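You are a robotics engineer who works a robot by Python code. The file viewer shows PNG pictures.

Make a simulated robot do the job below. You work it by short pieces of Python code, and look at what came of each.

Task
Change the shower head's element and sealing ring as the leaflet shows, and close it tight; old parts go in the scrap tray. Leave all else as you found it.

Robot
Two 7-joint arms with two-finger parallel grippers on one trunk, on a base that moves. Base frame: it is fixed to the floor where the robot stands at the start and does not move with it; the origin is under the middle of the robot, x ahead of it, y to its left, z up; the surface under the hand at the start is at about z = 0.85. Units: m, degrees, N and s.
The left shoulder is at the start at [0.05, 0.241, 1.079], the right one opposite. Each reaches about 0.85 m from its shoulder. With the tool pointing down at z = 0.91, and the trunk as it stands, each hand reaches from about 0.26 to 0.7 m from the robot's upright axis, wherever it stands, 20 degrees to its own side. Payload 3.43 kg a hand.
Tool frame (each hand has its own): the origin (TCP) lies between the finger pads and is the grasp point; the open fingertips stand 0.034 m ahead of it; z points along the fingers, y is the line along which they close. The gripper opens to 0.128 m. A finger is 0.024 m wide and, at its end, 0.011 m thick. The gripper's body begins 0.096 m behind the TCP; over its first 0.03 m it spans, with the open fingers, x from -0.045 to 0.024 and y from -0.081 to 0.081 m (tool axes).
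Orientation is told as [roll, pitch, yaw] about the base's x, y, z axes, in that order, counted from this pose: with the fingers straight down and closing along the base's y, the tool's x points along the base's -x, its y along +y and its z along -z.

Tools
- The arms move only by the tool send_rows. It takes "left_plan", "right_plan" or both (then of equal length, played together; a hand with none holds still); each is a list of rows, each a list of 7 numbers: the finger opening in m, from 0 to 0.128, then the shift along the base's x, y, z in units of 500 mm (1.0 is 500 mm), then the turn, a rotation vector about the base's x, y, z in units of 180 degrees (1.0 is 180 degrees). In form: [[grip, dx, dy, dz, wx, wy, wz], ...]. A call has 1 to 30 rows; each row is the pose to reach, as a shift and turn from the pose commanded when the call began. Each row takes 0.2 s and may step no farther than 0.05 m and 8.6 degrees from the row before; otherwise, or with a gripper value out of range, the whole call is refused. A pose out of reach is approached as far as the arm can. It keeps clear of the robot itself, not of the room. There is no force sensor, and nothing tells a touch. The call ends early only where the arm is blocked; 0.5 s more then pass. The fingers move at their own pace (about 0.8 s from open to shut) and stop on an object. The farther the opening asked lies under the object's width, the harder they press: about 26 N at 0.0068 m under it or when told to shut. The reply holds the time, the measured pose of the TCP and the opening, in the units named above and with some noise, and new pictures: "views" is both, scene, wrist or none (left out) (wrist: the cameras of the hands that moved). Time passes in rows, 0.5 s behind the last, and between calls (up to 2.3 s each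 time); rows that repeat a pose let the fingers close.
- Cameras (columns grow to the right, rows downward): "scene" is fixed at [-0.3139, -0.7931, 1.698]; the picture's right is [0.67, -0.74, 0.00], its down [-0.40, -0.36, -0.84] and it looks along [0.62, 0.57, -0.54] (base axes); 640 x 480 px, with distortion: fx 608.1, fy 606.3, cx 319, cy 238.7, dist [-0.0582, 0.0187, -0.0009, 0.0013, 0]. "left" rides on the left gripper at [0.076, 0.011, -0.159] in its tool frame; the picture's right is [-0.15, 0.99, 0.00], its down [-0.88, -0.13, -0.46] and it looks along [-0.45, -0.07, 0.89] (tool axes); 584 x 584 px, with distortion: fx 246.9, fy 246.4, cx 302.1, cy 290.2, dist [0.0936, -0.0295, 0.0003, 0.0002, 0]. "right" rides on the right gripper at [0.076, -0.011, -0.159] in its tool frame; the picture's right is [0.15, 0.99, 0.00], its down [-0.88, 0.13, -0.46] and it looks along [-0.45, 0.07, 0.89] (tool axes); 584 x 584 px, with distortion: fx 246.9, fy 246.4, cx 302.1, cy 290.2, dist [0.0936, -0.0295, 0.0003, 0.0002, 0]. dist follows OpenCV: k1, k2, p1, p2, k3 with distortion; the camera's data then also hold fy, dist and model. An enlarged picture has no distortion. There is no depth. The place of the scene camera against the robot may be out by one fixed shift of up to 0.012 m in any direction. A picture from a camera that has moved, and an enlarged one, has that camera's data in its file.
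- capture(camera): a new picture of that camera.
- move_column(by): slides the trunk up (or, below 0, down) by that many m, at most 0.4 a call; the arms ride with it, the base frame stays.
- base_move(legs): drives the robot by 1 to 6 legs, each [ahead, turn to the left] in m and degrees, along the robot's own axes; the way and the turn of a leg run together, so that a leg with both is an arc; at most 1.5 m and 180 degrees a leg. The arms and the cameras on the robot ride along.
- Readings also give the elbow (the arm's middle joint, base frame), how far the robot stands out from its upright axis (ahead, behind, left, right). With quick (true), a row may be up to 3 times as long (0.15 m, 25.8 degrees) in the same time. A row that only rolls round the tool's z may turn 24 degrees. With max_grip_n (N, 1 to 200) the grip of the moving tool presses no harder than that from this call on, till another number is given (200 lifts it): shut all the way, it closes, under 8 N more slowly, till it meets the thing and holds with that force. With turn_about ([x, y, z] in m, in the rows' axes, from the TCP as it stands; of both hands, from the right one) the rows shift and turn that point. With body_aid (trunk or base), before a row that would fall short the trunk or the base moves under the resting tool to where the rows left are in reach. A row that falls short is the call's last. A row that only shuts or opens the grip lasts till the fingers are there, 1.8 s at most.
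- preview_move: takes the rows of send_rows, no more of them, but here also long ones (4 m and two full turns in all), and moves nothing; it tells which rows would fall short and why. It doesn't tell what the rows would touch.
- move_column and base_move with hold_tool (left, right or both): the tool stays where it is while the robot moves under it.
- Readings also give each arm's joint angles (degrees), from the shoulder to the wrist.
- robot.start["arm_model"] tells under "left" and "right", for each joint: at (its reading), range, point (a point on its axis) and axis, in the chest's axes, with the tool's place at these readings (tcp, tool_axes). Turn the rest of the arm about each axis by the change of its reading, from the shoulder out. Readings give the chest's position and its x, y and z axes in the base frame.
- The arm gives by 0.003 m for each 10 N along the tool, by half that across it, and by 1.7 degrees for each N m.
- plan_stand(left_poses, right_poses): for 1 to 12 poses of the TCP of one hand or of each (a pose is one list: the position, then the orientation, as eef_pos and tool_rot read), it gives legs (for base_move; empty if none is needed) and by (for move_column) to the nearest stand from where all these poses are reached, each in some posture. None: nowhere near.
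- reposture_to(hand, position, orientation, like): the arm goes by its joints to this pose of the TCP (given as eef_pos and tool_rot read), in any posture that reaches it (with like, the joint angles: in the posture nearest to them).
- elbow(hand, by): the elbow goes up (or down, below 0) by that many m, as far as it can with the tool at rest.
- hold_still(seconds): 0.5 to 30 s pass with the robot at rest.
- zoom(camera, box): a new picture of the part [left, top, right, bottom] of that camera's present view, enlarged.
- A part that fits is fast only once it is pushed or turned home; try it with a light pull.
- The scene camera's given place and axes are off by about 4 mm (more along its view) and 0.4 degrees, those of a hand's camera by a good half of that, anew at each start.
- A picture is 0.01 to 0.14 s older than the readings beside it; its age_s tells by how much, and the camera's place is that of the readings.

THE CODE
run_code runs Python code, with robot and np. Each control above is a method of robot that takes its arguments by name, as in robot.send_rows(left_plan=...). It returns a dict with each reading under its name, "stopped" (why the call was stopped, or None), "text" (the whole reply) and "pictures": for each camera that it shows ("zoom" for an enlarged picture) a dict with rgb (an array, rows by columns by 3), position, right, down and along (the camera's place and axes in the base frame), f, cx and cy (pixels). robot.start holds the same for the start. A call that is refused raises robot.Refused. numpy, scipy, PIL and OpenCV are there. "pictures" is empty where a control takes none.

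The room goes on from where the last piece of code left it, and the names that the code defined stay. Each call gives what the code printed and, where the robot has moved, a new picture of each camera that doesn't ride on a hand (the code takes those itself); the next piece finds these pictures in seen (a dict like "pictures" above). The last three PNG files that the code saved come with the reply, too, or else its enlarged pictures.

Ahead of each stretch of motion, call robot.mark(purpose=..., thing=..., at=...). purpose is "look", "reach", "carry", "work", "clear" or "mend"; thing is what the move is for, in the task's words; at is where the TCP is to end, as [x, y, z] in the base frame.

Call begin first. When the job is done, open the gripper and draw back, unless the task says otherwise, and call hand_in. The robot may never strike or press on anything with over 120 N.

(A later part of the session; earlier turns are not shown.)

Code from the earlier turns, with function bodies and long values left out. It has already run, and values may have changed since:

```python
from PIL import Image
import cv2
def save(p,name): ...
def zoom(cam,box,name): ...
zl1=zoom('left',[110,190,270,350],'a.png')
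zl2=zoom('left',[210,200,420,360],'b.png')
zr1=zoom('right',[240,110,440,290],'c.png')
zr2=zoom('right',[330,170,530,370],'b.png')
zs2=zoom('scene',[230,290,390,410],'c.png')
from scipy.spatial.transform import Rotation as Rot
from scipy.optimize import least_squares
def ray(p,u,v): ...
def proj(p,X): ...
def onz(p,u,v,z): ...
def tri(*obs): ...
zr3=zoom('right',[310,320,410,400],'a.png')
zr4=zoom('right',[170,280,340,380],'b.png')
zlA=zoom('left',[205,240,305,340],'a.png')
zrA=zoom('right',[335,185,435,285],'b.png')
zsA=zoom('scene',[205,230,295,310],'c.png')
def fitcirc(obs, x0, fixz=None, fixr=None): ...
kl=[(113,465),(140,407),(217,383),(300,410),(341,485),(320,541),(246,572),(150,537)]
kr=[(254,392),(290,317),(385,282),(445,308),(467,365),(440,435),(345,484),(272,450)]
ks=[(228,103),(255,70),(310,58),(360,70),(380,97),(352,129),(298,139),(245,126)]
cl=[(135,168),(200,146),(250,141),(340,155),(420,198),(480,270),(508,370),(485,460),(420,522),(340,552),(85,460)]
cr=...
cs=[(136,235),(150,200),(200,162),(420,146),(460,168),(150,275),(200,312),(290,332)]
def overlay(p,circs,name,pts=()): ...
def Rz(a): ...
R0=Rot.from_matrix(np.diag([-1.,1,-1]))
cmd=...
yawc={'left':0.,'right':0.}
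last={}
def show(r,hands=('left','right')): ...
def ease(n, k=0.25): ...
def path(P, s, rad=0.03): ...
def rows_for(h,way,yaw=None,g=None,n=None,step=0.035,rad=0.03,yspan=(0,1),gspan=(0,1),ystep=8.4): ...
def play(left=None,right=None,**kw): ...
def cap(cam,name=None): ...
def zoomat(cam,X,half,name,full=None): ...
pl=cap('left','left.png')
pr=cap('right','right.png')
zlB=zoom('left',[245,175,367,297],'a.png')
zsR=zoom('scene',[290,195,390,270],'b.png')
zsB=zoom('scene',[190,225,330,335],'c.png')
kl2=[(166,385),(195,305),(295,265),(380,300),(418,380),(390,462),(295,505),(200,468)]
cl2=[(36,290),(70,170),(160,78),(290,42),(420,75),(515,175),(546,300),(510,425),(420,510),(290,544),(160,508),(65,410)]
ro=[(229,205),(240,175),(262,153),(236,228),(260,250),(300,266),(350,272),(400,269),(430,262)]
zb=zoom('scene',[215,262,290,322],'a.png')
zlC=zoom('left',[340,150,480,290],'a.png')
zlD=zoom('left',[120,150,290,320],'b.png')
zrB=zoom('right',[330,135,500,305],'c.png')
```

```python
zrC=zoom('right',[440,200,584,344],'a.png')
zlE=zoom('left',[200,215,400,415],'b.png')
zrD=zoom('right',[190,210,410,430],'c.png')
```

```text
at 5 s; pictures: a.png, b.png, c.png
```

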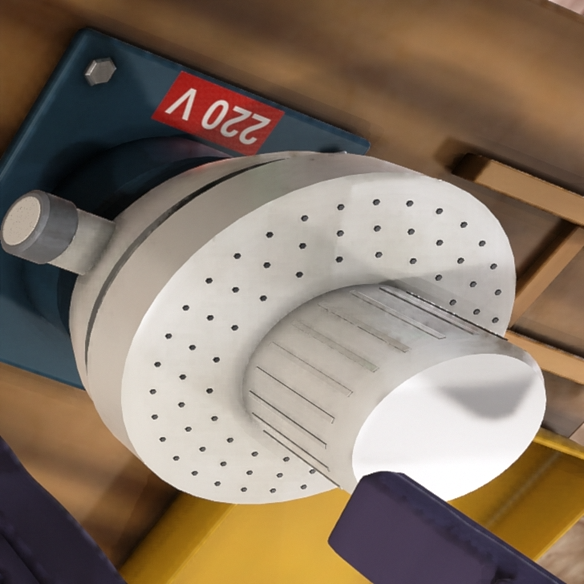

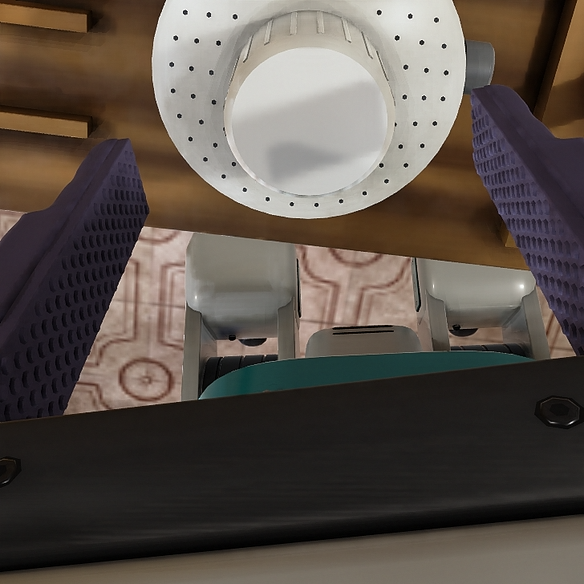

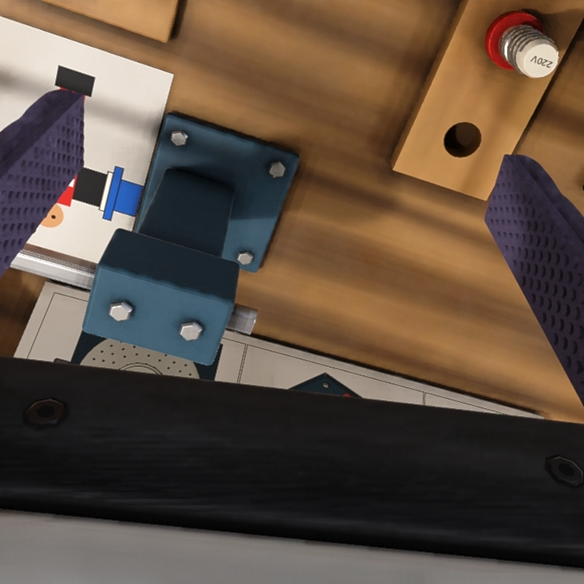

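```python
def camof(p):
    return 'scene' if np.linalg.norm(np.array(p['position'])-[-0.3139,-0.7931,1.698])<0.01 else p['cam']
for p in (zlA,zl1,zl2,zlB,zlC,zlD,zlE,pl): p['cam']='left'
for p in (zrA,zr1,zr2,zr3,zr4,zrB,zrC,zrD,pr): p['cam']='right'
_zoom=zoom; _cap=cap
def zoom(cam,box,name):
    z=_zoom(cam,box,name); z['cam']=cam; return z
def cap(cam,name=None):
    z=_cap(cam,name); z['cam']=cam; return z
CAL={c:np.zeros(6) for c in ('left','right','scene')}
def corr(p,d=None,extra=None):
    d=CAL[camof(p)] if d is None else d
    if extra is not None: d=d+extra
    M=np.array([p['right'],p['down'],p['along']],float).T
    U,_,Vt=np.linalg.svd(M); M=U@Vt
    M2=M@Rot.from_rotvec(d[3:]).as_matrix()
    q=dict(p); q['position']=np.array(p['position'])+M@d[:3]; q['right'],q['down'],q['along']=M2.T
    return q
PTS={
'bNR':[(zlA,141,25),(zrA,126,13),(zrB,448,283),(zrC,99,70)],
'bNL':[(zlA,510,42),(zsA,119,439),(zb,33,331)],
'bFR':[(zlC,46,152),(zr1,273,412),(zb,602,381),(zrB,320,492)],
'rNR':[(zl1,83,63),(zr1,150,56),(zrB,233,30)],
'rNL':[(zl1,247,67),(zr1,263,102),(zrB,379,94)],
'rFL':[(zs2,374,120),(zr1,153,427),(zlC,307,63)],
'rFR':[(zs2,454,187),(zr1,57,397),(zlC,514,93),(zrB,34,472)],
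'hole':[(zs2,360,179),(zr1,119,365),(zlC,374,190),(zrB,126,433)],
'red':[(zl1,146,326),(zr1,147,272),(zs2,247,150),(zlC,373,435),(zrB,228,330)],
'blue':[(zl1,108,174),(zr1,188,142),(zrB,319,158)],
'H1':[(zl2,324,168),(zr2,338,107),(zlD,370,381)],
'H2':[(zl2,546,177),(zr2,513,177),(zlD,73,345)],
}
kr3=[(352,462),(370,412),(430,368),(490,354),(530,365),(546,402),(525,450),(470,492)]
cr3=[(121,400),(140,330),(200,255),(290,195),(390,172),(470,190),(515,260),(150,465),(240,503),(310,497)]
CIRC={'knob':([(zlA,kl),(zlB,kl2),(zrA,kr),(zsA,ks),(zrC,kr3)],[.374,.038,1.016,.026]),
      'cap':([(zlA,cl),(zlB,cl2),(zrA,cr),(zsA,cs),(zrC,cr3)],[.374,.038,.962,.063])}
# fingertip corners: (pic, width, [(sx,sy,u,v)])
TIPS=[(zlE,0.0951,[(1,-1,131,138),(-1,-1,149,212),(1,1,471,90),(-1,1,473,165)]),
      (zrD,0.1281,[(1,-1,84,96),(-1,-1,83,170),(1,1,504,156),(-1,1,485,218)])]
# nominal camera mounts in the tool frame from the start pose
def toolpose(r,h):
    return np.array(r[h+'_eef_pos']), (Rot.from_euler('xyz',r[h+'_tool_rot'],degrees=True)*R0)
MOUNT={}
for h,p in (('left',pl),('right',pr)):
    P,Rt=toolpose(last,h); M=np.array([p['right'],p['down'],p['along']]).T
    print(h,Rt.inv().apply(p['position']-P),(Rt.as_matrix().T@M).T)
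    s=1 if h=='left' else -1
    al=np.array([-0.452,-0.068*s,0.8894]); ri=np.array([-0.148*s,0.989,0]); al/=np.linalg.norm(al); ri-=al*(ri@al); ri/=np.linalg.norm(ri)
    MOUNT[h]=(np.array([0.076,0.0108*s,-0.1595]),np.array([ri,np.cross(al,ri),al]).T)
def intool(p):
    q=dict(p); o,M=MOUNT[p['cam']]; q['position']=o; q['right'],q['down'],q['along']=M.T; return q
def BA(usetips=True,verbose=True):
    names=list(PTS); cn=list(CIRC); cams=['left','right','scene']
    shots={}
    def key(p): return (camof(p),tuple(np.round(p['position'],4)))
    for o in PTS.values():
        for p,_,_ in o: shots.setdefault(key(p),len(shots))
    for o,_ in CIRC.values():
        for p,_ in o: shots.setdefault(key(p),len(shots))
    x0=np.r_[np.concatenate([CAL[c] for c in cams]),np.zeros(6*len(shots)),[0.012,0.034,0.],np.concatenate([tri(*[(corr(p),u,v) for p,u,v in PTS[n]])[0] for n in names]),np.concatenate([CIRC[n][1] for n in cn])]
    i1=18+6*len(shots); i2=i1+3; i3=i2+3*len(names)
    def res(x,detail=False):
        D={c:x[6*i:6*i+6] for i,c in enumerate(cams)}; out=[]; det={}
        cache={}
        def C(p):
            if id(p) not in cache:
                k=shots[key(p)]; cache[id(p)]=corr(p,D[camof(p)],x[18+6*k:24+6*k])
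            return cache[id(p)]
        for c in cams: out+=list(D[c]/(np.r_[[.008]*3,[.005]*3] if c=='scene' else np.r_[[.002]*3,[.004]*3]))
        out+=list(x[18:i1]/np.tile(np.r_[[.0003]*3,[.0008]*3],len(shots)))
        hx,zt,dy=x[i1:i2]; out+=[(hx-.012)/.002,(zt-.034)/.001,dy/.002]
        if usetips:
            for p,w,cs_ in TIPS:
                q=corr(intool(p),D[p['cam']])
                for sx,sy,u,v in cs_:
                    e=proj(q,[sx*hx,sy*(w/2+dy),zt])[0]-[u,v]; out+=list(e/2.5); det.setdefault('tips',[]).append(e.round(1))
        for i,n in enumerate(names):
            for p,u,v in PTS[n]:
                e=proj(C(p),x[i2+3*i:i2+3*i+3])[0]-[u,v]; out+=list(e/1.5); det.setdefault(n,[]).append(e.round(1))
        for i,n in enumerate(cn):
            cx,cy,z,rr=x[i3+4*i:i3+4*i+4]
            for p,pts in CIRC[n][0]:
                q=C(p); e=np.array([np.hypot(*(onz(q,u,v,z)[:2]-[cx,cy]))-rr for u,v in pts]); out+=list(e/0.0006); det.setdefault(n,[]).append(round(float(np.sqrt((e**2).mean())),4))
        return det if detail else np.array(out)
    s=least_squares(res,x0,x_scale=0.002,loss='soft_l1',f_scale=2)
    x=s.x; det=res(x,True); out={}
    for i,c in enumerate(cams): CAL[c]=x[6*i:6*i+6].copy(); print(c,(CAL[c][:3]*1000).round(1),np.degrees(CAL[c][3:]).round(2))
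    print('tips',x[i1:i2],det.get('tips') if verbose else '')
    for i,n in enumerate(names): out[n]=x[i2+3*i:i2+3*i+3]; print(n,out[n],np.abs(det[n]).max(1) if verbose else '')
    for i,n in enumerate(cn): out[n]=x[i3+4*i:i3+4*i+4]; print(n,out[n],det[n])
    return out
G=BA(False); G=BA(True)
```

```text
left [ 0.0777  0.0105 -0.1608] [[-0.1459  0.9892 -0.002 ]
 [-0.8803 -0.1307 -0.4559]
 [-0.4513 -0.0648  0.8901]]
right [ 0.0758 -0.0106 -0.1602] [[ 0.1475  0.989   0.0013]
 [-0.8794  0.1318 -0.4573]
 [-0.4526  0.0664  0.8892]]
left [-0.3 -0.3 -1. ] [ 0.07 -0.33 -0.13]
right [ 0.6 -2.3 -0.3] [ 0.1  -0.07 -0.12]
scene [-1.6 -2.4  6.1] [0.48 0.01 0.03]
tips [0.012 0.034 0.   ] None
bNR [ 0.3067 -0.0074  0.8576] [0.5 0.7 0.1 0.3]
bNL [0.3276 0.105  0.8597] [0.2 0.6 0.6]
bFR [ 0.4194 -0.0286  0.8593] [0.8 0.8 0.6 0.7]
rNR [ 0.2226 -0.1424  0.8629] [0.5 0.5 0.9]
rNL [ 0.2354 -0.0716  0.8581] [1.1 2.9 0.9]
rFL [ 0.4419 -0.1127  0.8627] [1.2 1.  0.2]
rFR [ 0.4289 -0.1816  0.8642] [0.3 1.  0.1 0.6]
hole [ 0.4009 -0.1406  0.8639] [0.3 0.3 0.1 0.5]
red [ 0.3321 -0.1277  0.9191] [0.2 0.7 0.4 0.2 0.2]
blue [ 0.2636 -0.1143  0.9195] [1.  1.5 0.2]
H1 [0.3166 0.1661 0.8599] [0.5 0.9 0.9]
H2 [0.3425 0.3034 0.8603] [0.7 1.1 0.3]
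knob [0.3736 0.0383 1.0179 0.0261] [0.0002, 0.0002, 0.0002, 0.0005, 0.0003]
cap [0.3734 0.0383 0.9641 0.0625] [0.0004, 0.0003, 0.0009, 0.0007, 0.0006]
left [ 0.3 -0.4 -0.7] [ 0.06 -0.4  -0.04]
right [ 1.  -3.  -0.1] [ 0.08 -0.1  -0.01]
scene [-2.5 -1.7  6.9] [0.49 0.04 0.07]
tips [0.0114 0.0338 0.0002] [array([0. , 0.6]), array([ 1.6, -1.4]), array([ 0.9, -0.4]), array([2.4, 1.5]), array([0.5, 0. ]), array([ 1.3, -3.5]), array([ 0.4, -0.3]), array([-0.9,  2.6])]
bNR [ 0.3065 -0.0073  0.8575] [0.5 0.7 0.2 0.3]
bNL [0.3276 0.1051 0.8596] [0.2 0.6 0.6]
bFR [ 0.4191 -0.0287  0.8592] [0.7 0.8 0.6 0.7]
rNR [ 0.2222 -0.142   0.8629] [0.4 0.6 0.8]
rNL [ 0.2352 -0.0713  0.858 ] [1.  2.8 0.9]
rFL [ 0.4415 -0.1128  0.8626] [1.2 1.  0.2]
rFR [ 0.4283 -0.1815  0.8641] [0.2 1.  0.1 0.6]
hole [ 0.4004 -0.1406  0.8638] [0.2 0.2 0.1 0.5]
red [ 0.3317 -0.1276  0.919 ] [0.2 0.6 0.2 0.2 0.2]
blue [ 0.2632 -0.114   0.9194] [1.1 1.5 0.1]
H1 [0.3168 0.1661 0.8598] [0.5 1.  0.9]
H2 [0.3429 0.3033 0.8603] [0.8 1.1 0.2]
knob [0.3734 0.0382 1.0176 0.0261] [0.0002, 0.0002, 0.0002, 0.0005, 0.0003]
cap [0.3732 0.0383 0.964  0.0625] [0.0004, 0.0003, 0.0009, 0.0007, 0.0006]
at 5 s; pictures: none, as the robot has not moved
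```

```python
AX=np.array([0.3734,0.0383])
robot.mark(purpose='reach',thing="shower head's cap",at=[*AX,1.002])
L=rows_for('left',[[*AX,1.06],[*AX,1.002]],yaw=-238,g=0.08,rad=0.015)
e=L[-1]; L=L+[[0.0]+e[1:]]
r=play(L)
pl2=cap('left','left.png')
zsC=zoom('scene',[200,215,310,320],'a.png')
zrE=zoom('right',[440,200,584,344],'b.png')
```

```text
t 7.6 stopped None
  left [0.3728, 0.037, 1.0096] [-0.1, 0.5, 122.3] w 0.0557 j [108.0, 19.9, -79.6, 101.8, 110.1, -101.7, -152.1] | cmd [0.3734 0.0383 1.002 ] -238.0
["left joints allow a turn about the tool's z of: [20.0, -360.0]"]
at 8 s; pictures: scene, left.png, a.png, b.png
```

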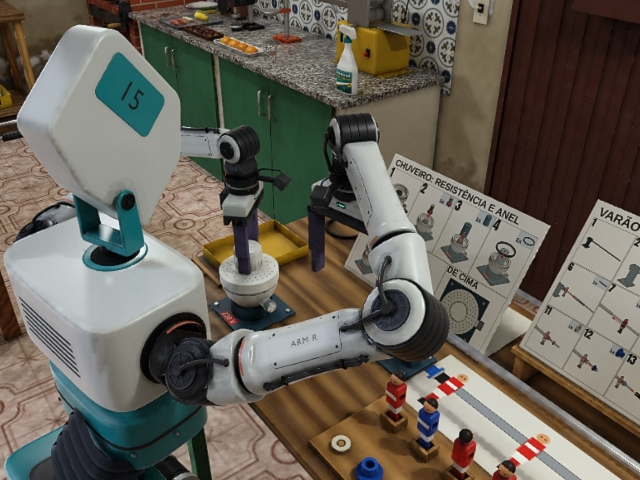

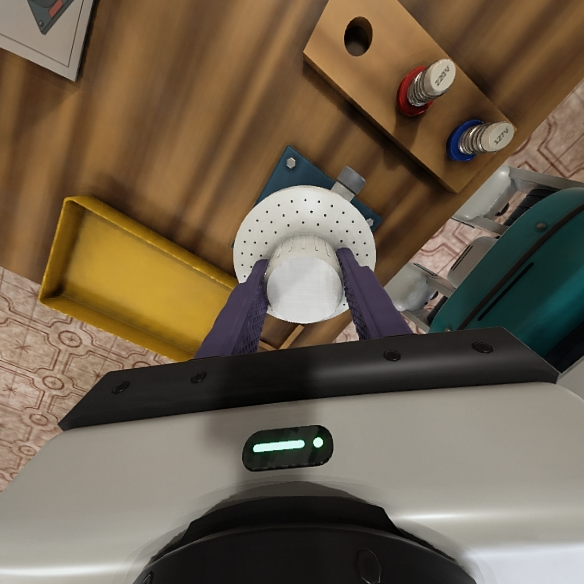

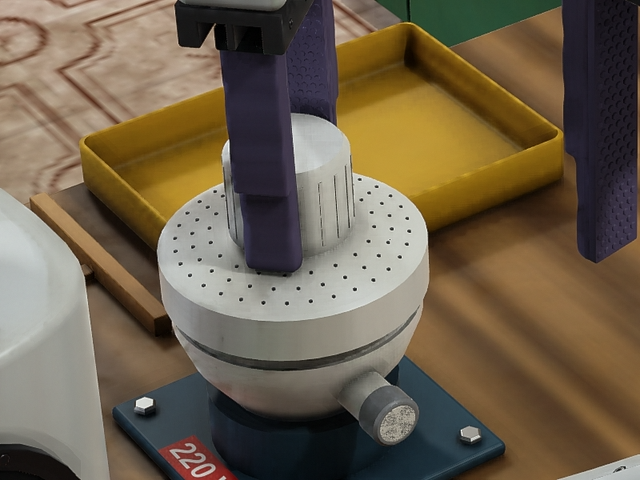

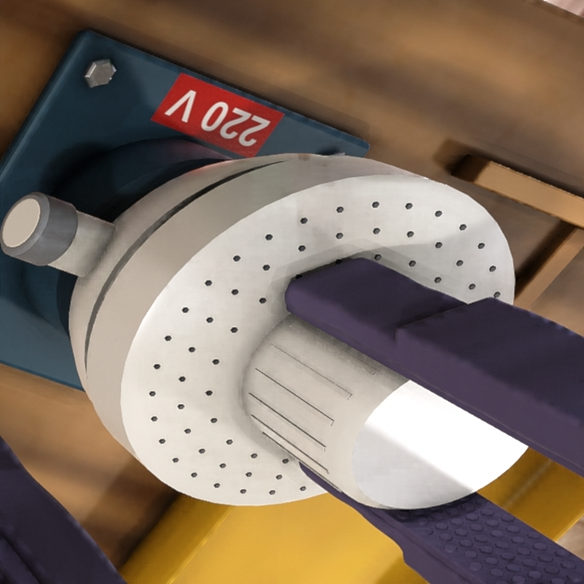

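```python
robot.mark(purpose='work',thing="shower head's cap",at=[*AX,1.011])
dz=0.0080/0.5
L=[[0,0,0,dz,0,0,4/180]]+[[0,0,0,dz,0,0,a/180] for a in (12,25,42,62,82,102,122,142,160)]
r=play(L)
pl3=cap('left','left.png')
zsD=zoom('scene',[200,215,310,320],'a.png')
zrF=zoom('right',[440,200,584,344],'b.png')
```

```text
t 10.1 stopped None
  left [0.3726, 0.0398, 1.0107] [-0.1, 0.1, -77.9] w 0.0557 j [126.8, 19.8, -100.5, 101.3, 124.5, -86.8, -0.7] | cmd [0.3734 0.0383 1.01  ] -78.0
["left joints allow a turn about the tool's z of: [180.0, -200.0]"]
at 10 s; pictures: scene, left.png, a.png, b.png
```

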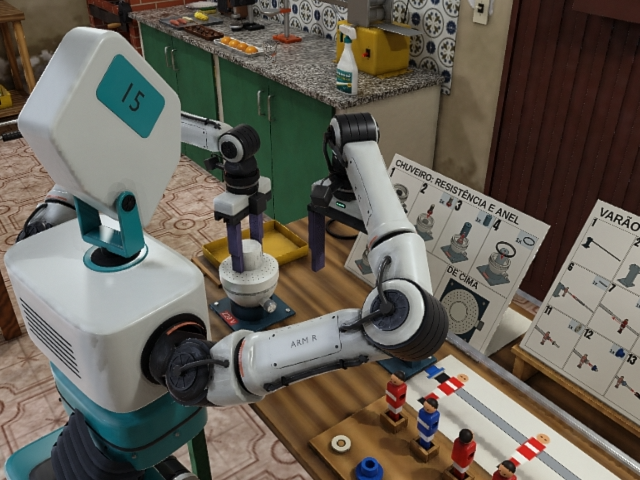

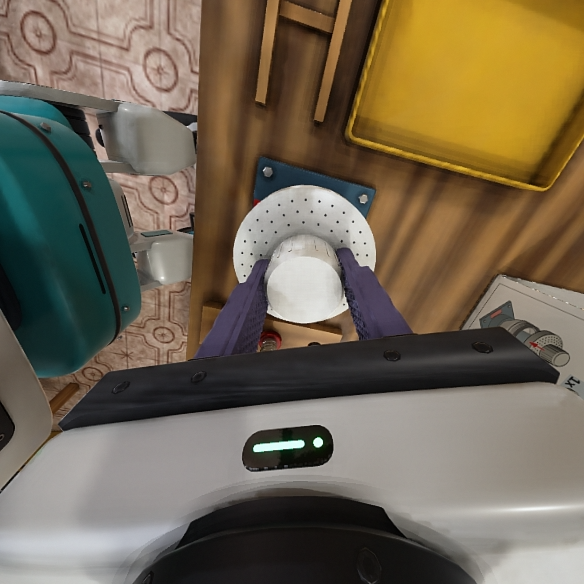

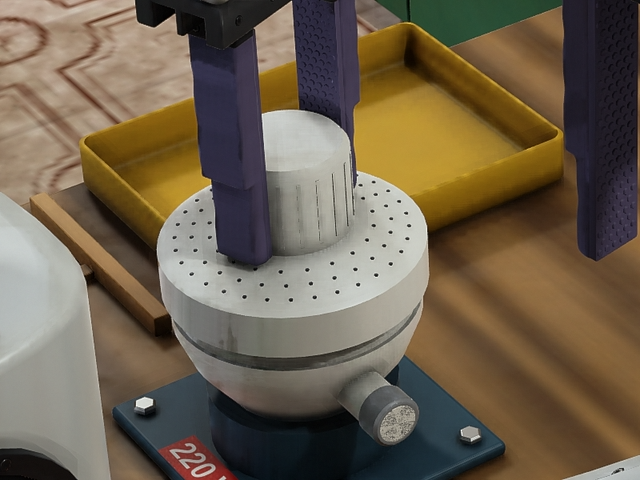

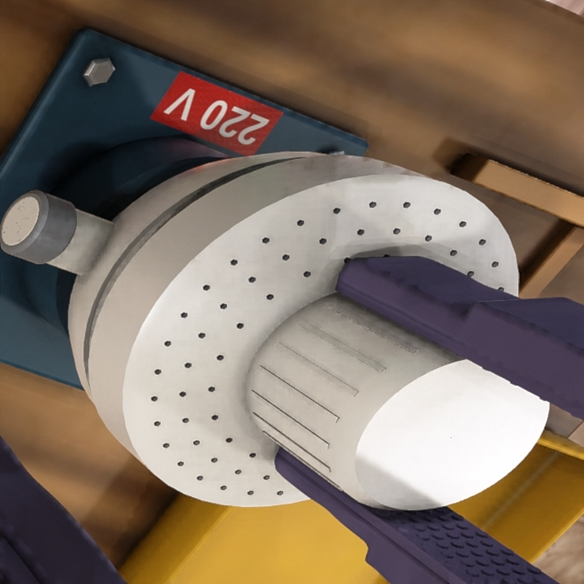

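```python
A=[15,35,55,75,95,115,135,152,165]
def screw(h,A,dz0,pitch,g=0.0):
    return [[g,0,0,(dz0+pitch*a/360)/0.5,0,0,a/180] for a in A]
try:
    r=play(screw('left',A,0.001,0.004))
except robot.Refused as e:
    print('refused',e)
    r=play([[0,0,0,0.0025/.5,0,0,6/180]]+[[0,0,0,0.0025/.5,0,0,a/180] for a in A])
pl4=cap('left','left.png')
zsE=zoom('scene',[200,215,310,320],'a.png')
zrG=zoom('right',[440,200,584,344],'b.png')
```

```text
t 12.4 stopped None
  left [0.3725, 0.0365, 1.0132] [-0.1, 0.2, 87.5] w 0.0557 j [144.0, 13.5, -120.4, 101.4, 141.0, -73.1, 152.5] | cmd [0.3734 0.0383 1.0128] 87.0
["left joints allow a turn about the tool's z of: [340.0, -40.0]"]
at 12 s; pictures: scene, left.png, a.png, b.png
```

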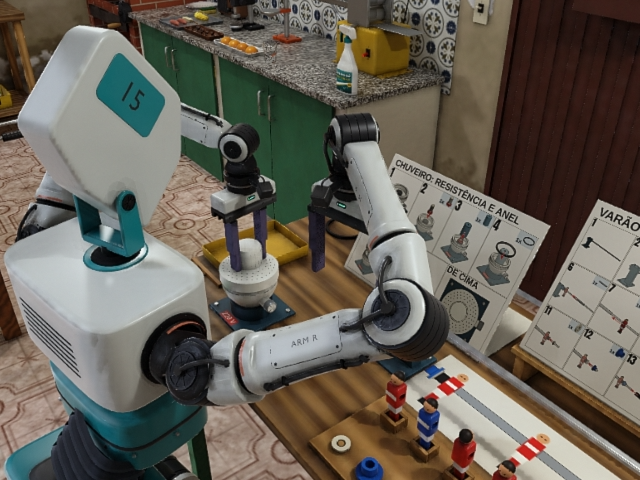

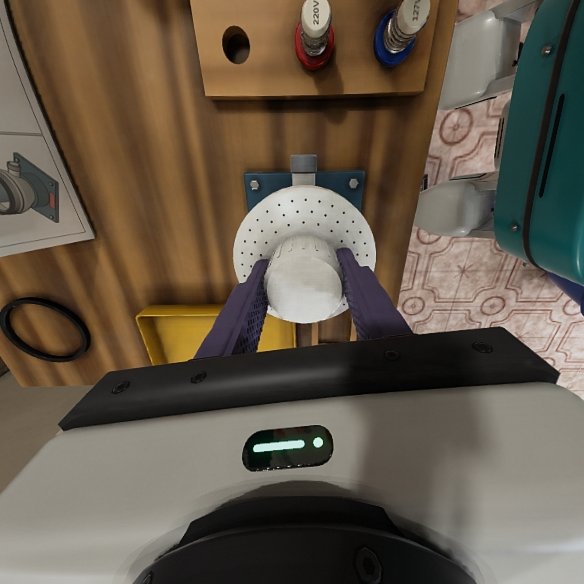

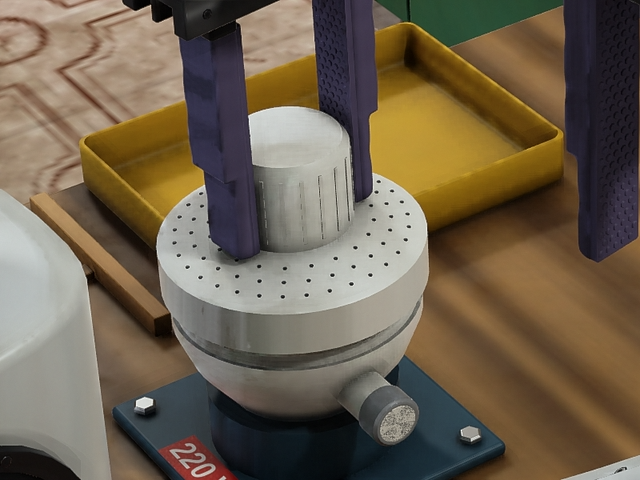

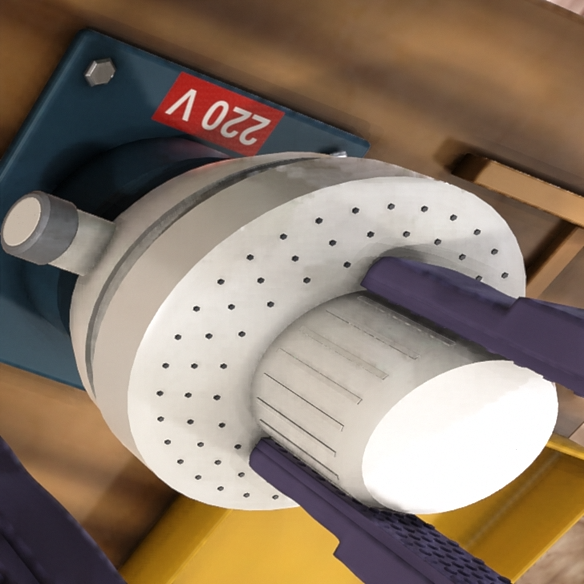

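```python
zlR=zoom('left',[0,270,110,380],'c.png')
r=play([[0,0,0,0.003/.5,0,0,4/180],[0,0,0,0.003/.5,0,0,8/180]])
zsF=zoom('scene',[200,215,310,320],'a.png')
zrH=zoom('right',[440,200,584,344],'b.png')
```

```text
t 13.1 stopped None
  left [0.3727, 0.0366, 1.0133] [-0.2, 0.3, 95.4] w 0.0557 j [145.2, 12.9, -121.7, 101.4, 142.4, -72.3, 159.4] | cmd [0.3734 0.0383 1.0158] 95.0
["left joints allow a turn about the tool's z of: [350.0, -30.0]"]
at 13 s; pictures: scene, c.png, a.png, b.png
```

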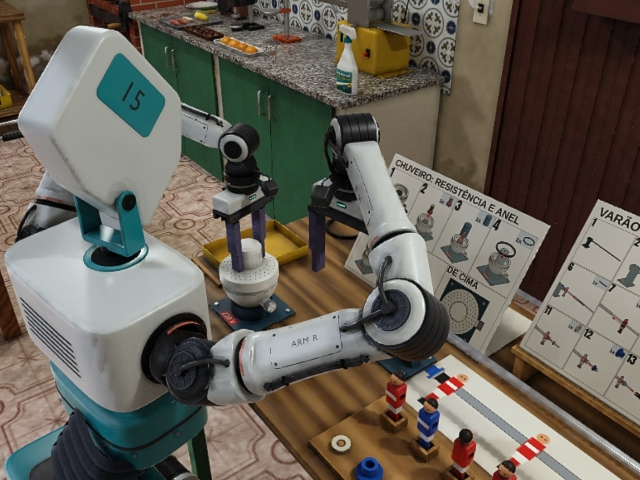

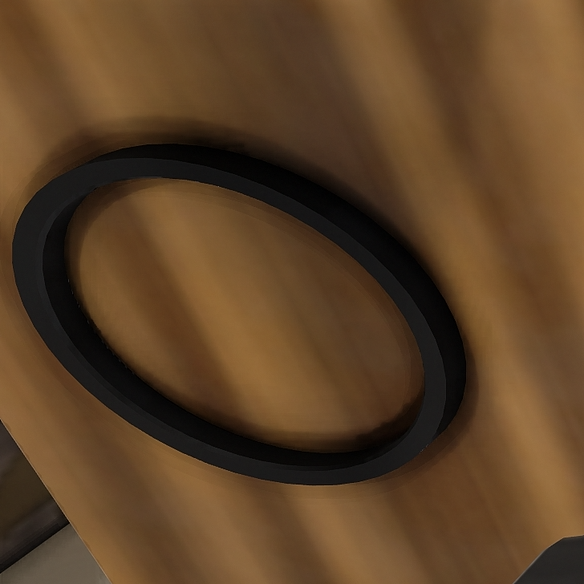

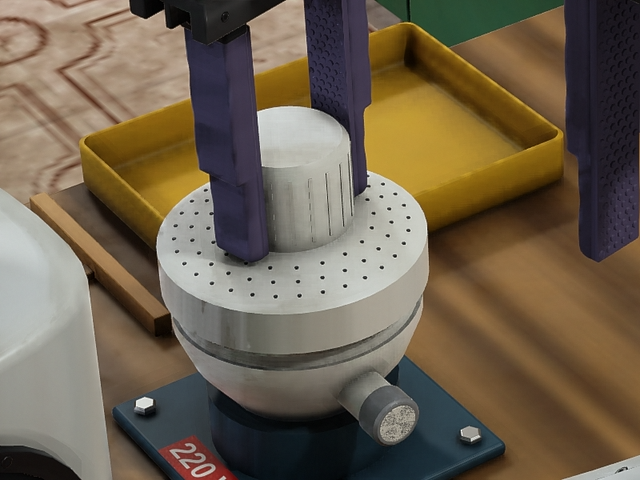

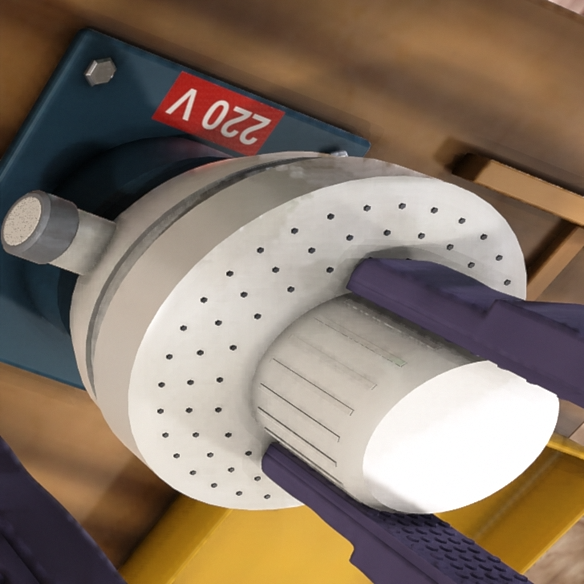

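```python
def rollA(total,step=23.):
    n=int(np.ceil(abs(total)/step))
    while True:
        s=ease(n,0.15)*total
        if np.abs(np.diff(np.r_[0,s])).max()<=step: return list(s)
        n+=1
def rewind(h,yaw,to,gopen=0.08):
    d=(np.array(to)-cmd[h]['p'])/.5
    A=rollA(yaw-yawc[h])
    d0=np.array([0,0,-0.002])/.5*0
    rows=[[gopen,0,0,0,0,0,0]]+[[gopen,*(d*a/A[-1]),0,0,a/180] for a in A]
    rows+=[rows[-1]]+[[0.0]+rows[-1][1:]]
    return rows
AX=np.array([0.3728,0.0382])
robot.mark(purpose='work',thing="shower head's cap",at=[*AX,1.012])
r=play(rewind('left',-238,[*AX,1.008]))
zsG=zoom('scene',[200,215,310,320],'a.png')
pl5=cap('left','left.png')
```

```text
t 18.8 stopped None
  left [0.3725, 0.0372, 1.0125] [-0.1, 0.1, 121.7] w 0.0562 j [108.6, 19.7, -79.5, 101.4, 110.8, -102.3, -152.7] | cmd [0.3728 0.0382 1.008 ] -238.0
["left joints allow a turn about the tool's z of: [20.0, -360.0]"]
at 19 s; pictures: scene, a.png, left.png
```

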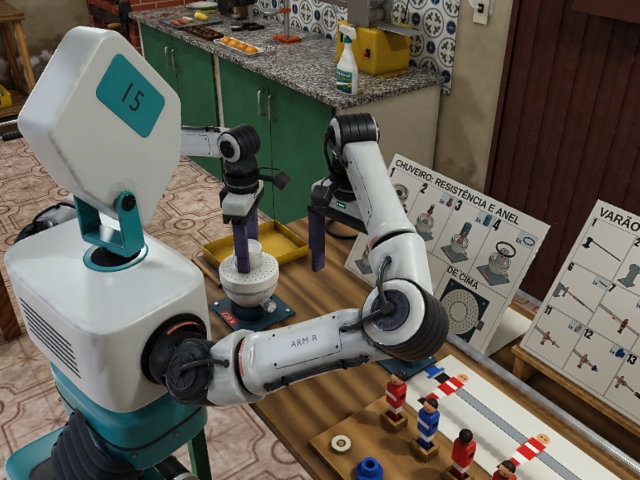

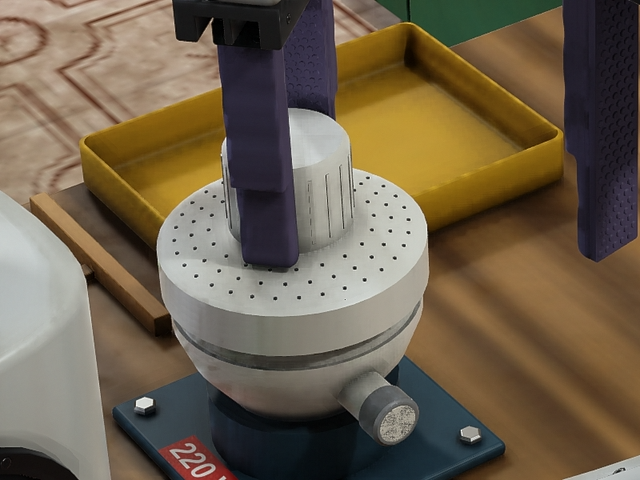

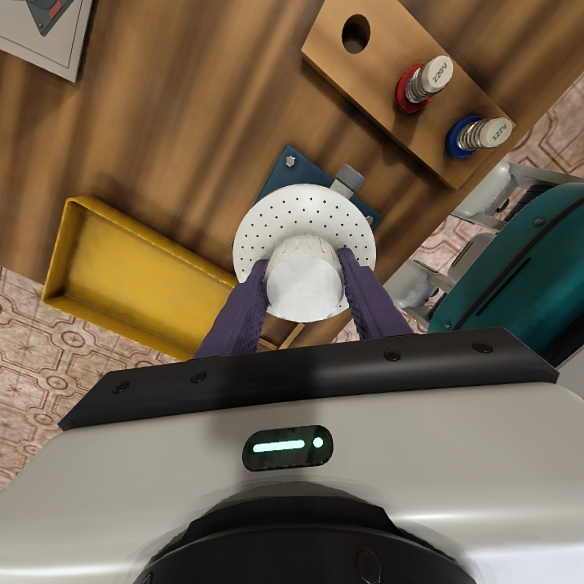

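```python
def marks(p,pts,name,col=(0,255,0)):
    im=p['rgb'].copy(); q=corr(p)
    for X in pts:
        u,v=proj(q,X)[0]; cv2.drawMarker(im,(int(round(u)),int(round(v))),col,cv2.MARKER_CROSS,7,1)
    Image.fromarray(im).save(name)
def fingerpts(h,zt=0.034):
    P,Rt=toolpose(last,h); w=last[h+'_width']
    return [P+Rt.apply([sx*0.0115,sy*(w/2+t),zt]) for sx in(-1,1) for sy in(-1,1) for t in (0,0.011)]
a=zoom('scene',[225,245,275,285],'a.png'); marks(a,fingerpts('left'),'a.png')
b=zoom('right',[490,245,570,325],'b.png'); marks(b,fingerpts('left'),'b.png')
c=zoom('left',[250,220,360,330],'c.png'); marks(c,fingerpts('left'),'c.png')
```

```text
at 19 s; pictures: a.png, b.png, c.png
```

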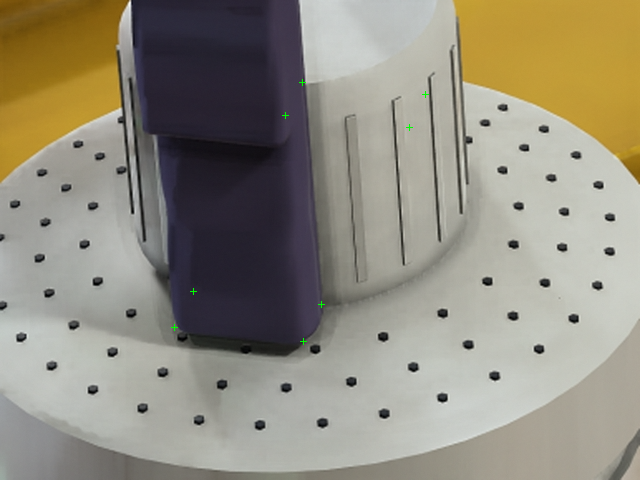

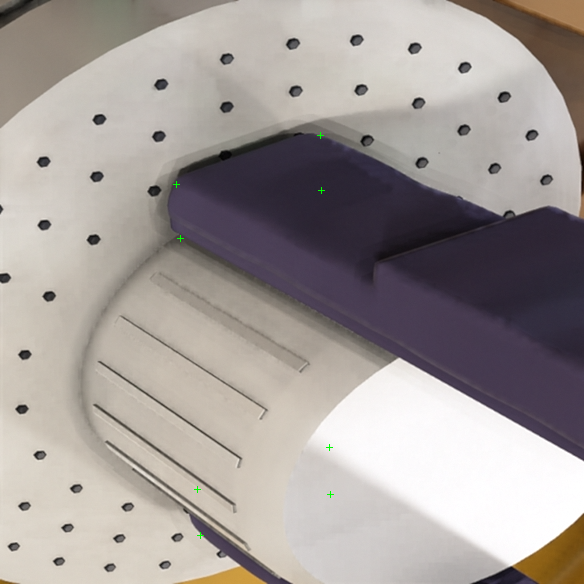

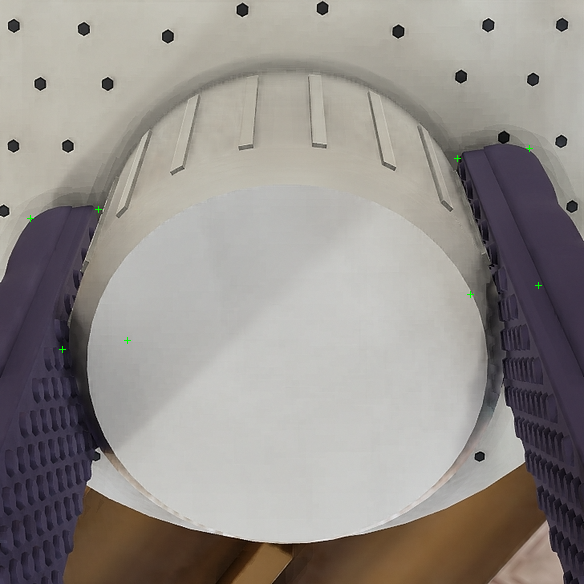

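```python
A=rollA(330)
rows=[[0,0,0,0.0065/.5,0,0,3/180]]+screw('left',A,0.0065,0.004)
r=play(rows)
zsH=zoom('scene',[200,215,310,320],'a.png')
zrI=zoom('right',[440,200,584,344],'b.png')
pl6=cap('left','left.png')
```

```text
t 22.8 stopped None
  left [0.3735, 0.0369, 1.0157] [-0.1, 0.0, 92.0] w 0.0562 j [144.9, 13.3, -120.9, 101.1, 142.0, -73.3, 156.3] | cmd [0.3728 0.0382 1.0182] 92.0
["left joints allow a turn about the tool's z of: [350.0, -30.0]"]
at 23 s; pictures: scene, a.png, b.png, left.png
```

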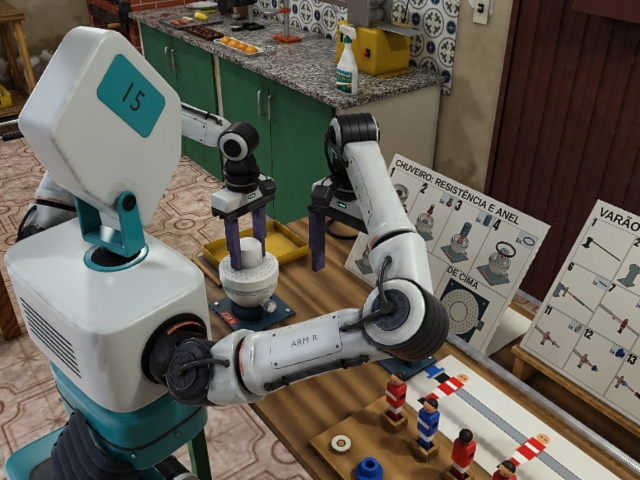

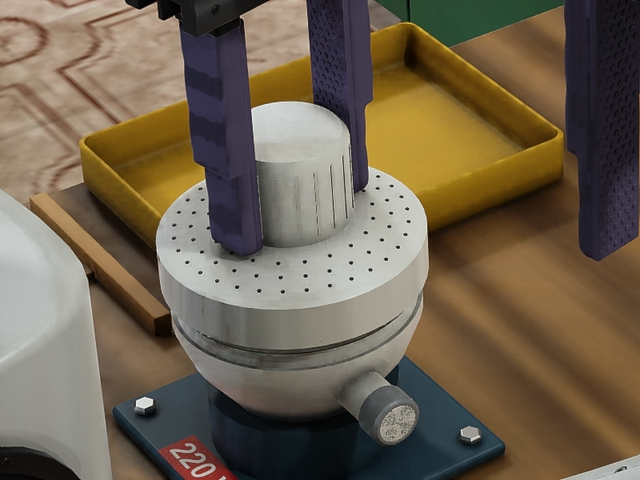

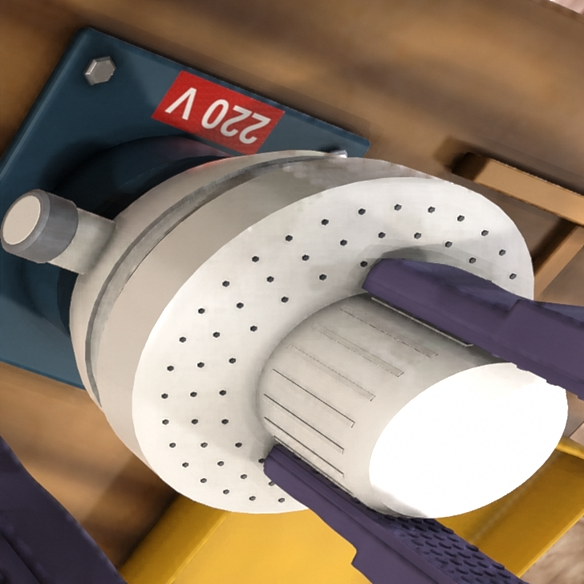

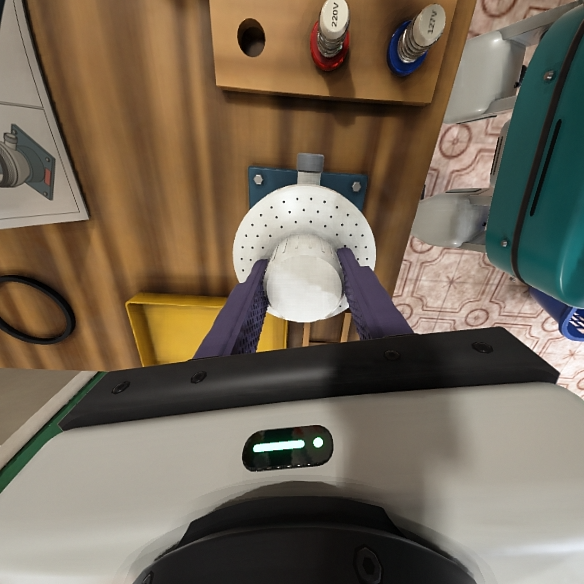

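```python
robot.mark(purpose='work',thing="shower head's cap",at=[*AX,1.025])
r=play(rewind('left',-238,[*AX,1.0205]))
zsI=zoom('scene',[200,215,310,320],'c.png')
A=rollA(170)
r=play(screw('left',A,0.0022,0.004))
zsJ=zoom('scene',[200,215,310,320],'a.png')
zrJ=zoom('right',[440,200,584,344],'b.png')
```

```text
t 28.4 stopped None
  left [0.3728, 0.0383, 1.0212] [-0.1, -0.2, 121.9] w 0.0562 j [108.5, 19.1, -77.9, 100.3, 111.1, -104.2, -152.4] | cmd [0.3728 0.0382 1.0205] -238.0
["left joints allow a turn about the tool's z of: [20.0, -360.0]"]
Traceback (most recent call last):
  File "code22", line 6, in <module>
    r=play(screw('left',A,0.0022,0.004))
  File "code9", line 51, in play
    r=robot.send_rows(**a,**kw)
Refused: row 1 steps farther than a row can; nothing moved
at 28 s; pictures: scene, c.png
```

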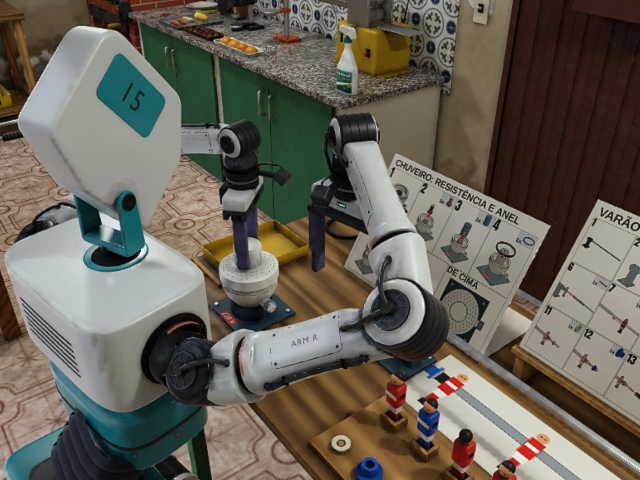

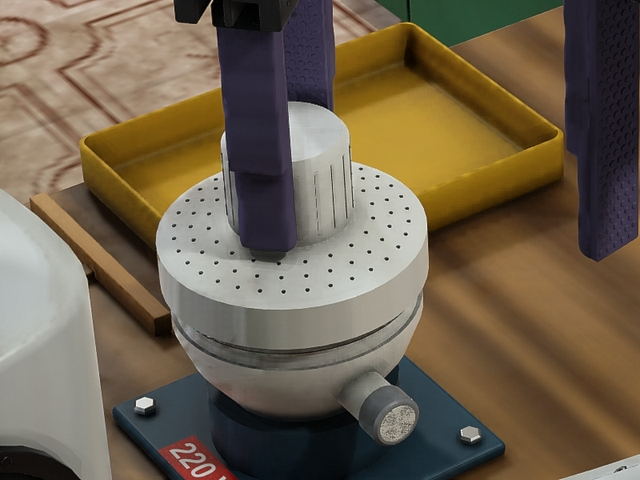

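```python
A=[4]+[4+a for a in rollA(186)]
r=play(screw('left',A,0.003,0.004))
zsJ=zoom('scene',[200,215,310,320],'a.png')
zrJ=zoom('right',[440,200,584,344],'b.png')
```

```text
t 31.1 stopped None
  left [0.3728, 0.0372, 1.0234] [0.0, 0.1, -47.9] w 0.0562 j [132.1, 18.7, -104.7, 100.1, 129.1, -84.7, 26.4] | cmd [0.3728 0.0382 1.0256] -48.0
["left joints allow a turn about the tool's z of: [210.0, -170.0]"]
at 31 s; pictures: scene, a.png, b.png
```

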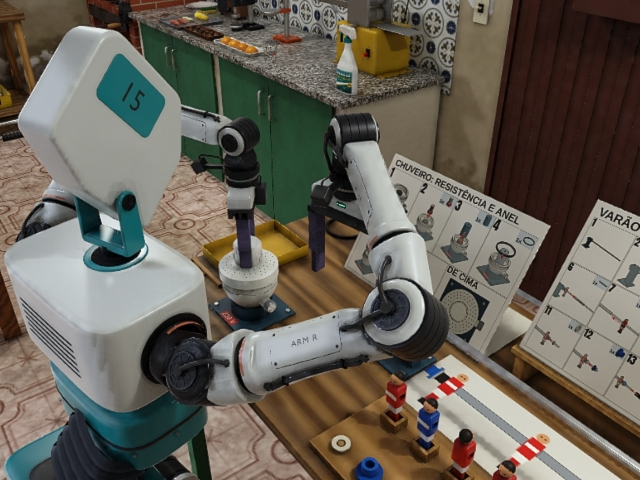

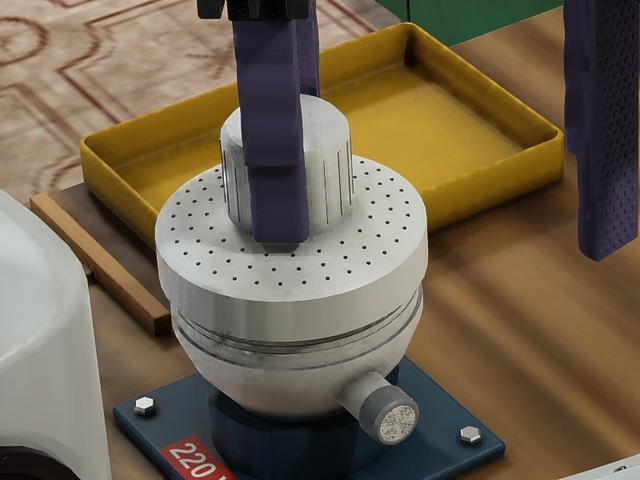

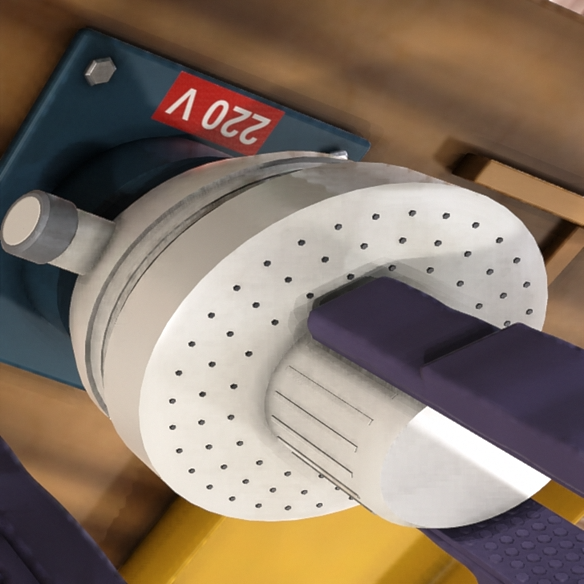

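```python
pl7=cap('left','left.png')
def tcp_from_cam(p):
    o,M=MOUNT[p['cam']]; Mw=np.array([p['right'],p['down'],p['along']]).T
    Rt=Rot.from_matrix(Mw@M.T); return np.array(p['position'])-Rt.apply(o), (Rt*R0.inv()).as_euler('xyz',degrees=True)
for p in (pl,pl2,pl3,pl4,pl5,pl6,pl7): print(*tcp_from_cam(p))
a=zoom('scene',[215,255,285,310],'a.png')
```

```text
[0.379  0.0394 1.0909] [   0.0412   -0.0441 -174.8686]
[0.3729 0.0362 1.0101] [ -0.0592   0.5225 122.3622]
[0.3737 0.041  1.0105] [ -0.0966   0.2789 -77.7435]
[0.3719 0.0365 1.013 ] [-0.0888  0.2117 87.5342]
[0.3726 0.0364 1.013 ] [ -0.0587   0.2641 121.8743]
[0.372  0.0374 1.0157] [-0.0454  0.1563 92.0213]
[0.3743 0.0392 1.0235] [  0.0864   0.0032 -47.742 ]
at 31 s; pictures: left.png, a.png
```

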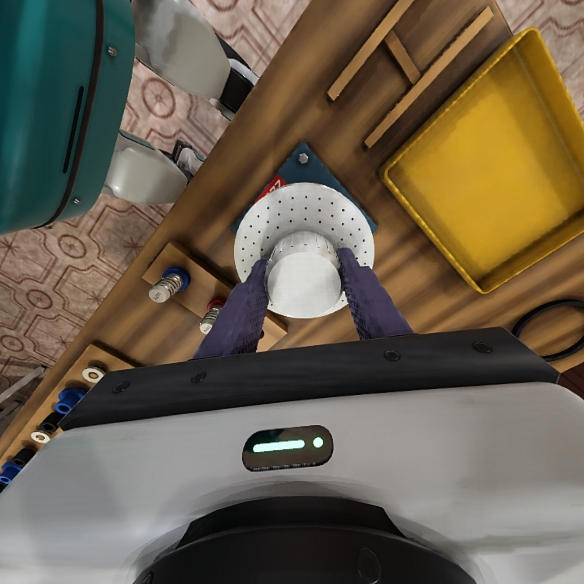

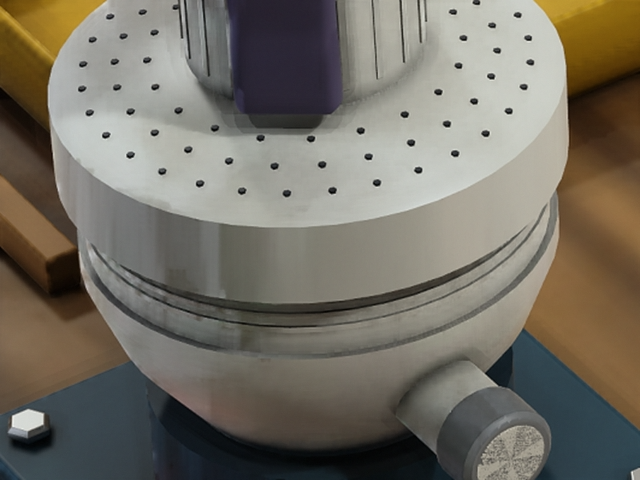

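```python
rows=[[0,0,0,dz/.5,0,0,a/180] for a,dz in ((8,0.0005),(24,0.001),(42,0.0018),(60,0.0026),(72,0.0034),(78,0.004))]
r=play(rows)
zsK=zoom('scene',[200,215,310,320],'a.png')
zrK=zoom('right',[440,200,584,344],'b.png')
pl8=cap('left'); print(tcp_from_cam(pl8))
```

```text
t 32.6 stopped None
  left [0.373, 0.036, 1.0289] [0.0, 0.1, 30.1] w 0.0562 j [142.8, 14.7, -117.0, 99.3, 139.8, -77.5, 96.2] | cmd [0.3728 0.0382 1.0296] 30.0
["left joints allow a turn about the tool's z of: [290.0, -90.0]"]
(array([0.3724, 0.0385, 1.0299]), array([ 0.125 ,  0.0977, 30.3249]))
at 33 s; pictures: scene, a.png, b.png
```

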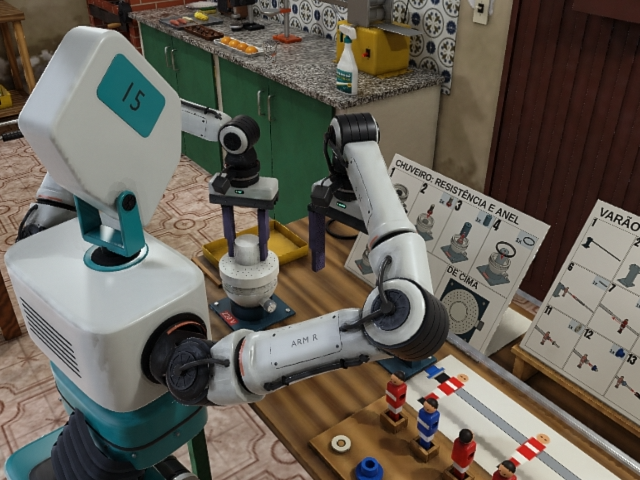

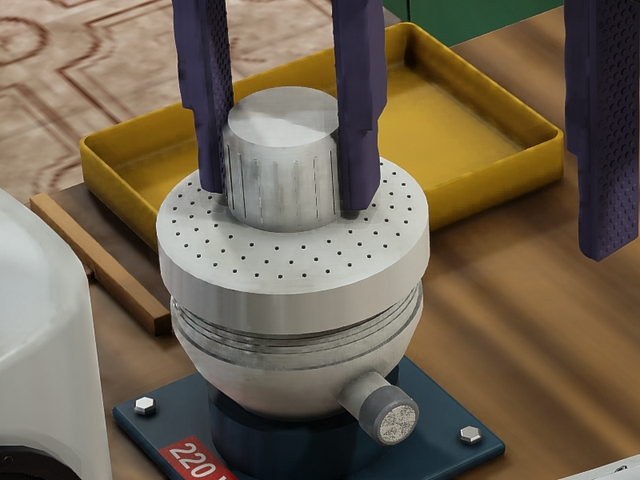

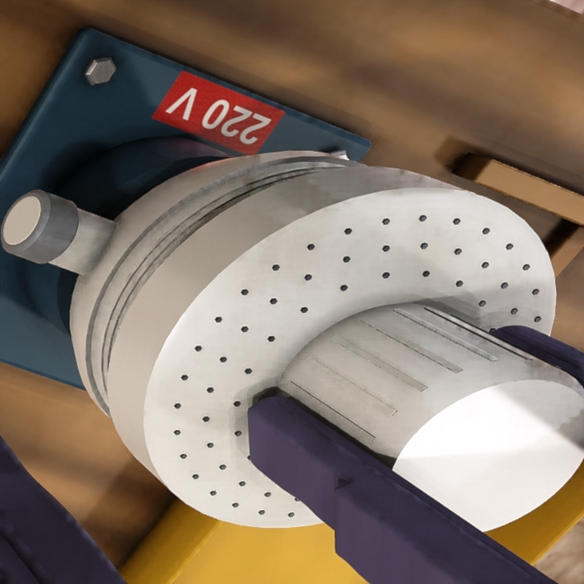

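```python
sk=[(86,196),(120,226),(180,247),(280,256),(370,243),(450,211),(505,170)]
print('skirt bottom',fitcirc([(corr(zb),sk)],[.373,.038,.94,.0625],fixr=0.0625))
fc=[(55,80),(75,125),(130,162),(200,182),(280,187),(370,173),(450,143),(505,100),(527,50)]
print('face edge',fitcirc([(corr(zb),fc)],[.373,.038,.96,.0625],fixr=0.0625))
def zon(p,u,v,r,c):
    # height at which the pixel's ray meets the upright cylinder (near side)
    o,d=ray(corr(p),u,v); oc=o[:2]-c; a=d[:2]@d[:2]; b=2*oc@d[:2]; cc=oc@oc-r*r
    t=(-b-np.sqrt(b*b-4*a*cc))/(2*a); return (o+t*d).round(4)
print(zon(zb,280,256,.0625,AX),zon(zb,280,187,.0625,AX))
q=corr(pl4)
print('leaflet corner',onz(q,94,239,.85),'tray',onz(q,138,315,.875))
q=corr(pl7)
print('tray corners',[onz(q,u,v,.875) for u,v in ((381,172),(487,293),(535,28))])
print('ring',fitcirc([(corr(zlR),[(12,260),(40,185),(100,163),(170,160),(300,205),(400,290),(444,390),(425,448),(330,486),(200,465),(80,385)])],[.78,.11,.857,.056],fixz=.857))
```

```text
skirt bottom (array([0.3574, 0.0208, 0.9586, 0.0625]), 0.00049)
face edge (array([0.3648, 0.0285, 0.9724, 0.0625]), 0.00035)
[ 0.3279 -0.0053  0.9413] [ 0.3289 -0.0063  0.9633]
leaflet corner [ 0.6393 -0.001   0.85  ] tray [0.6203 0.1042 0.875 ]
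tray corners [array([0.408 , 0.1411, 0.875 ]), array([0.6268, 0.1058, 0.875 ]), array([0.443 , 0.2951, 0.875 ])]
ring (array([0.7839, 0.1165, 0.857 , 0.057 ]), 0.00054)
at 33 s; pictures: none, as the robot has not moved
```

```python
CAPXY=np.array([0.54,0.02])
robot.mark(purpose='carry',thing="shower head's cap",at=[*CAPXY,0.9225])
L=rows_for('left',[[*AX,1.105],[*CAPXY,1.105],[*CAPXY,0.935]],yaw=0,step=0.03,rad=0.04,yspan=(0.2,0.8))
e=L[-1]
L+=[e[:3]+[e[3]-d/.5]+e[4:] for d in (0.005,0.009,0.0125)]
r=play(L)
a=zoom('scene',[205,235,300,320],'a.png'); zsL=a
b=zoom('right',[440,200,584,344],'b.png'); zrL=b
pl9=cap('left','left.png')
```

```text
t 36.9 stopped None
  left [0.5403, 0.0186, 0.9221] [0.1, -0.1, 0.2] w 0.0562 j [114.8, 2.3, -118.9, 61.9, 125.2, -79.8, 50.0] | cmd [0.54   0.02   0.9225] 0.0
["left joints allow a turn about the tool's z of: [220.0, -130.0]"]
at 37 s; pictures: scene, a.png, b.png, left.png
```

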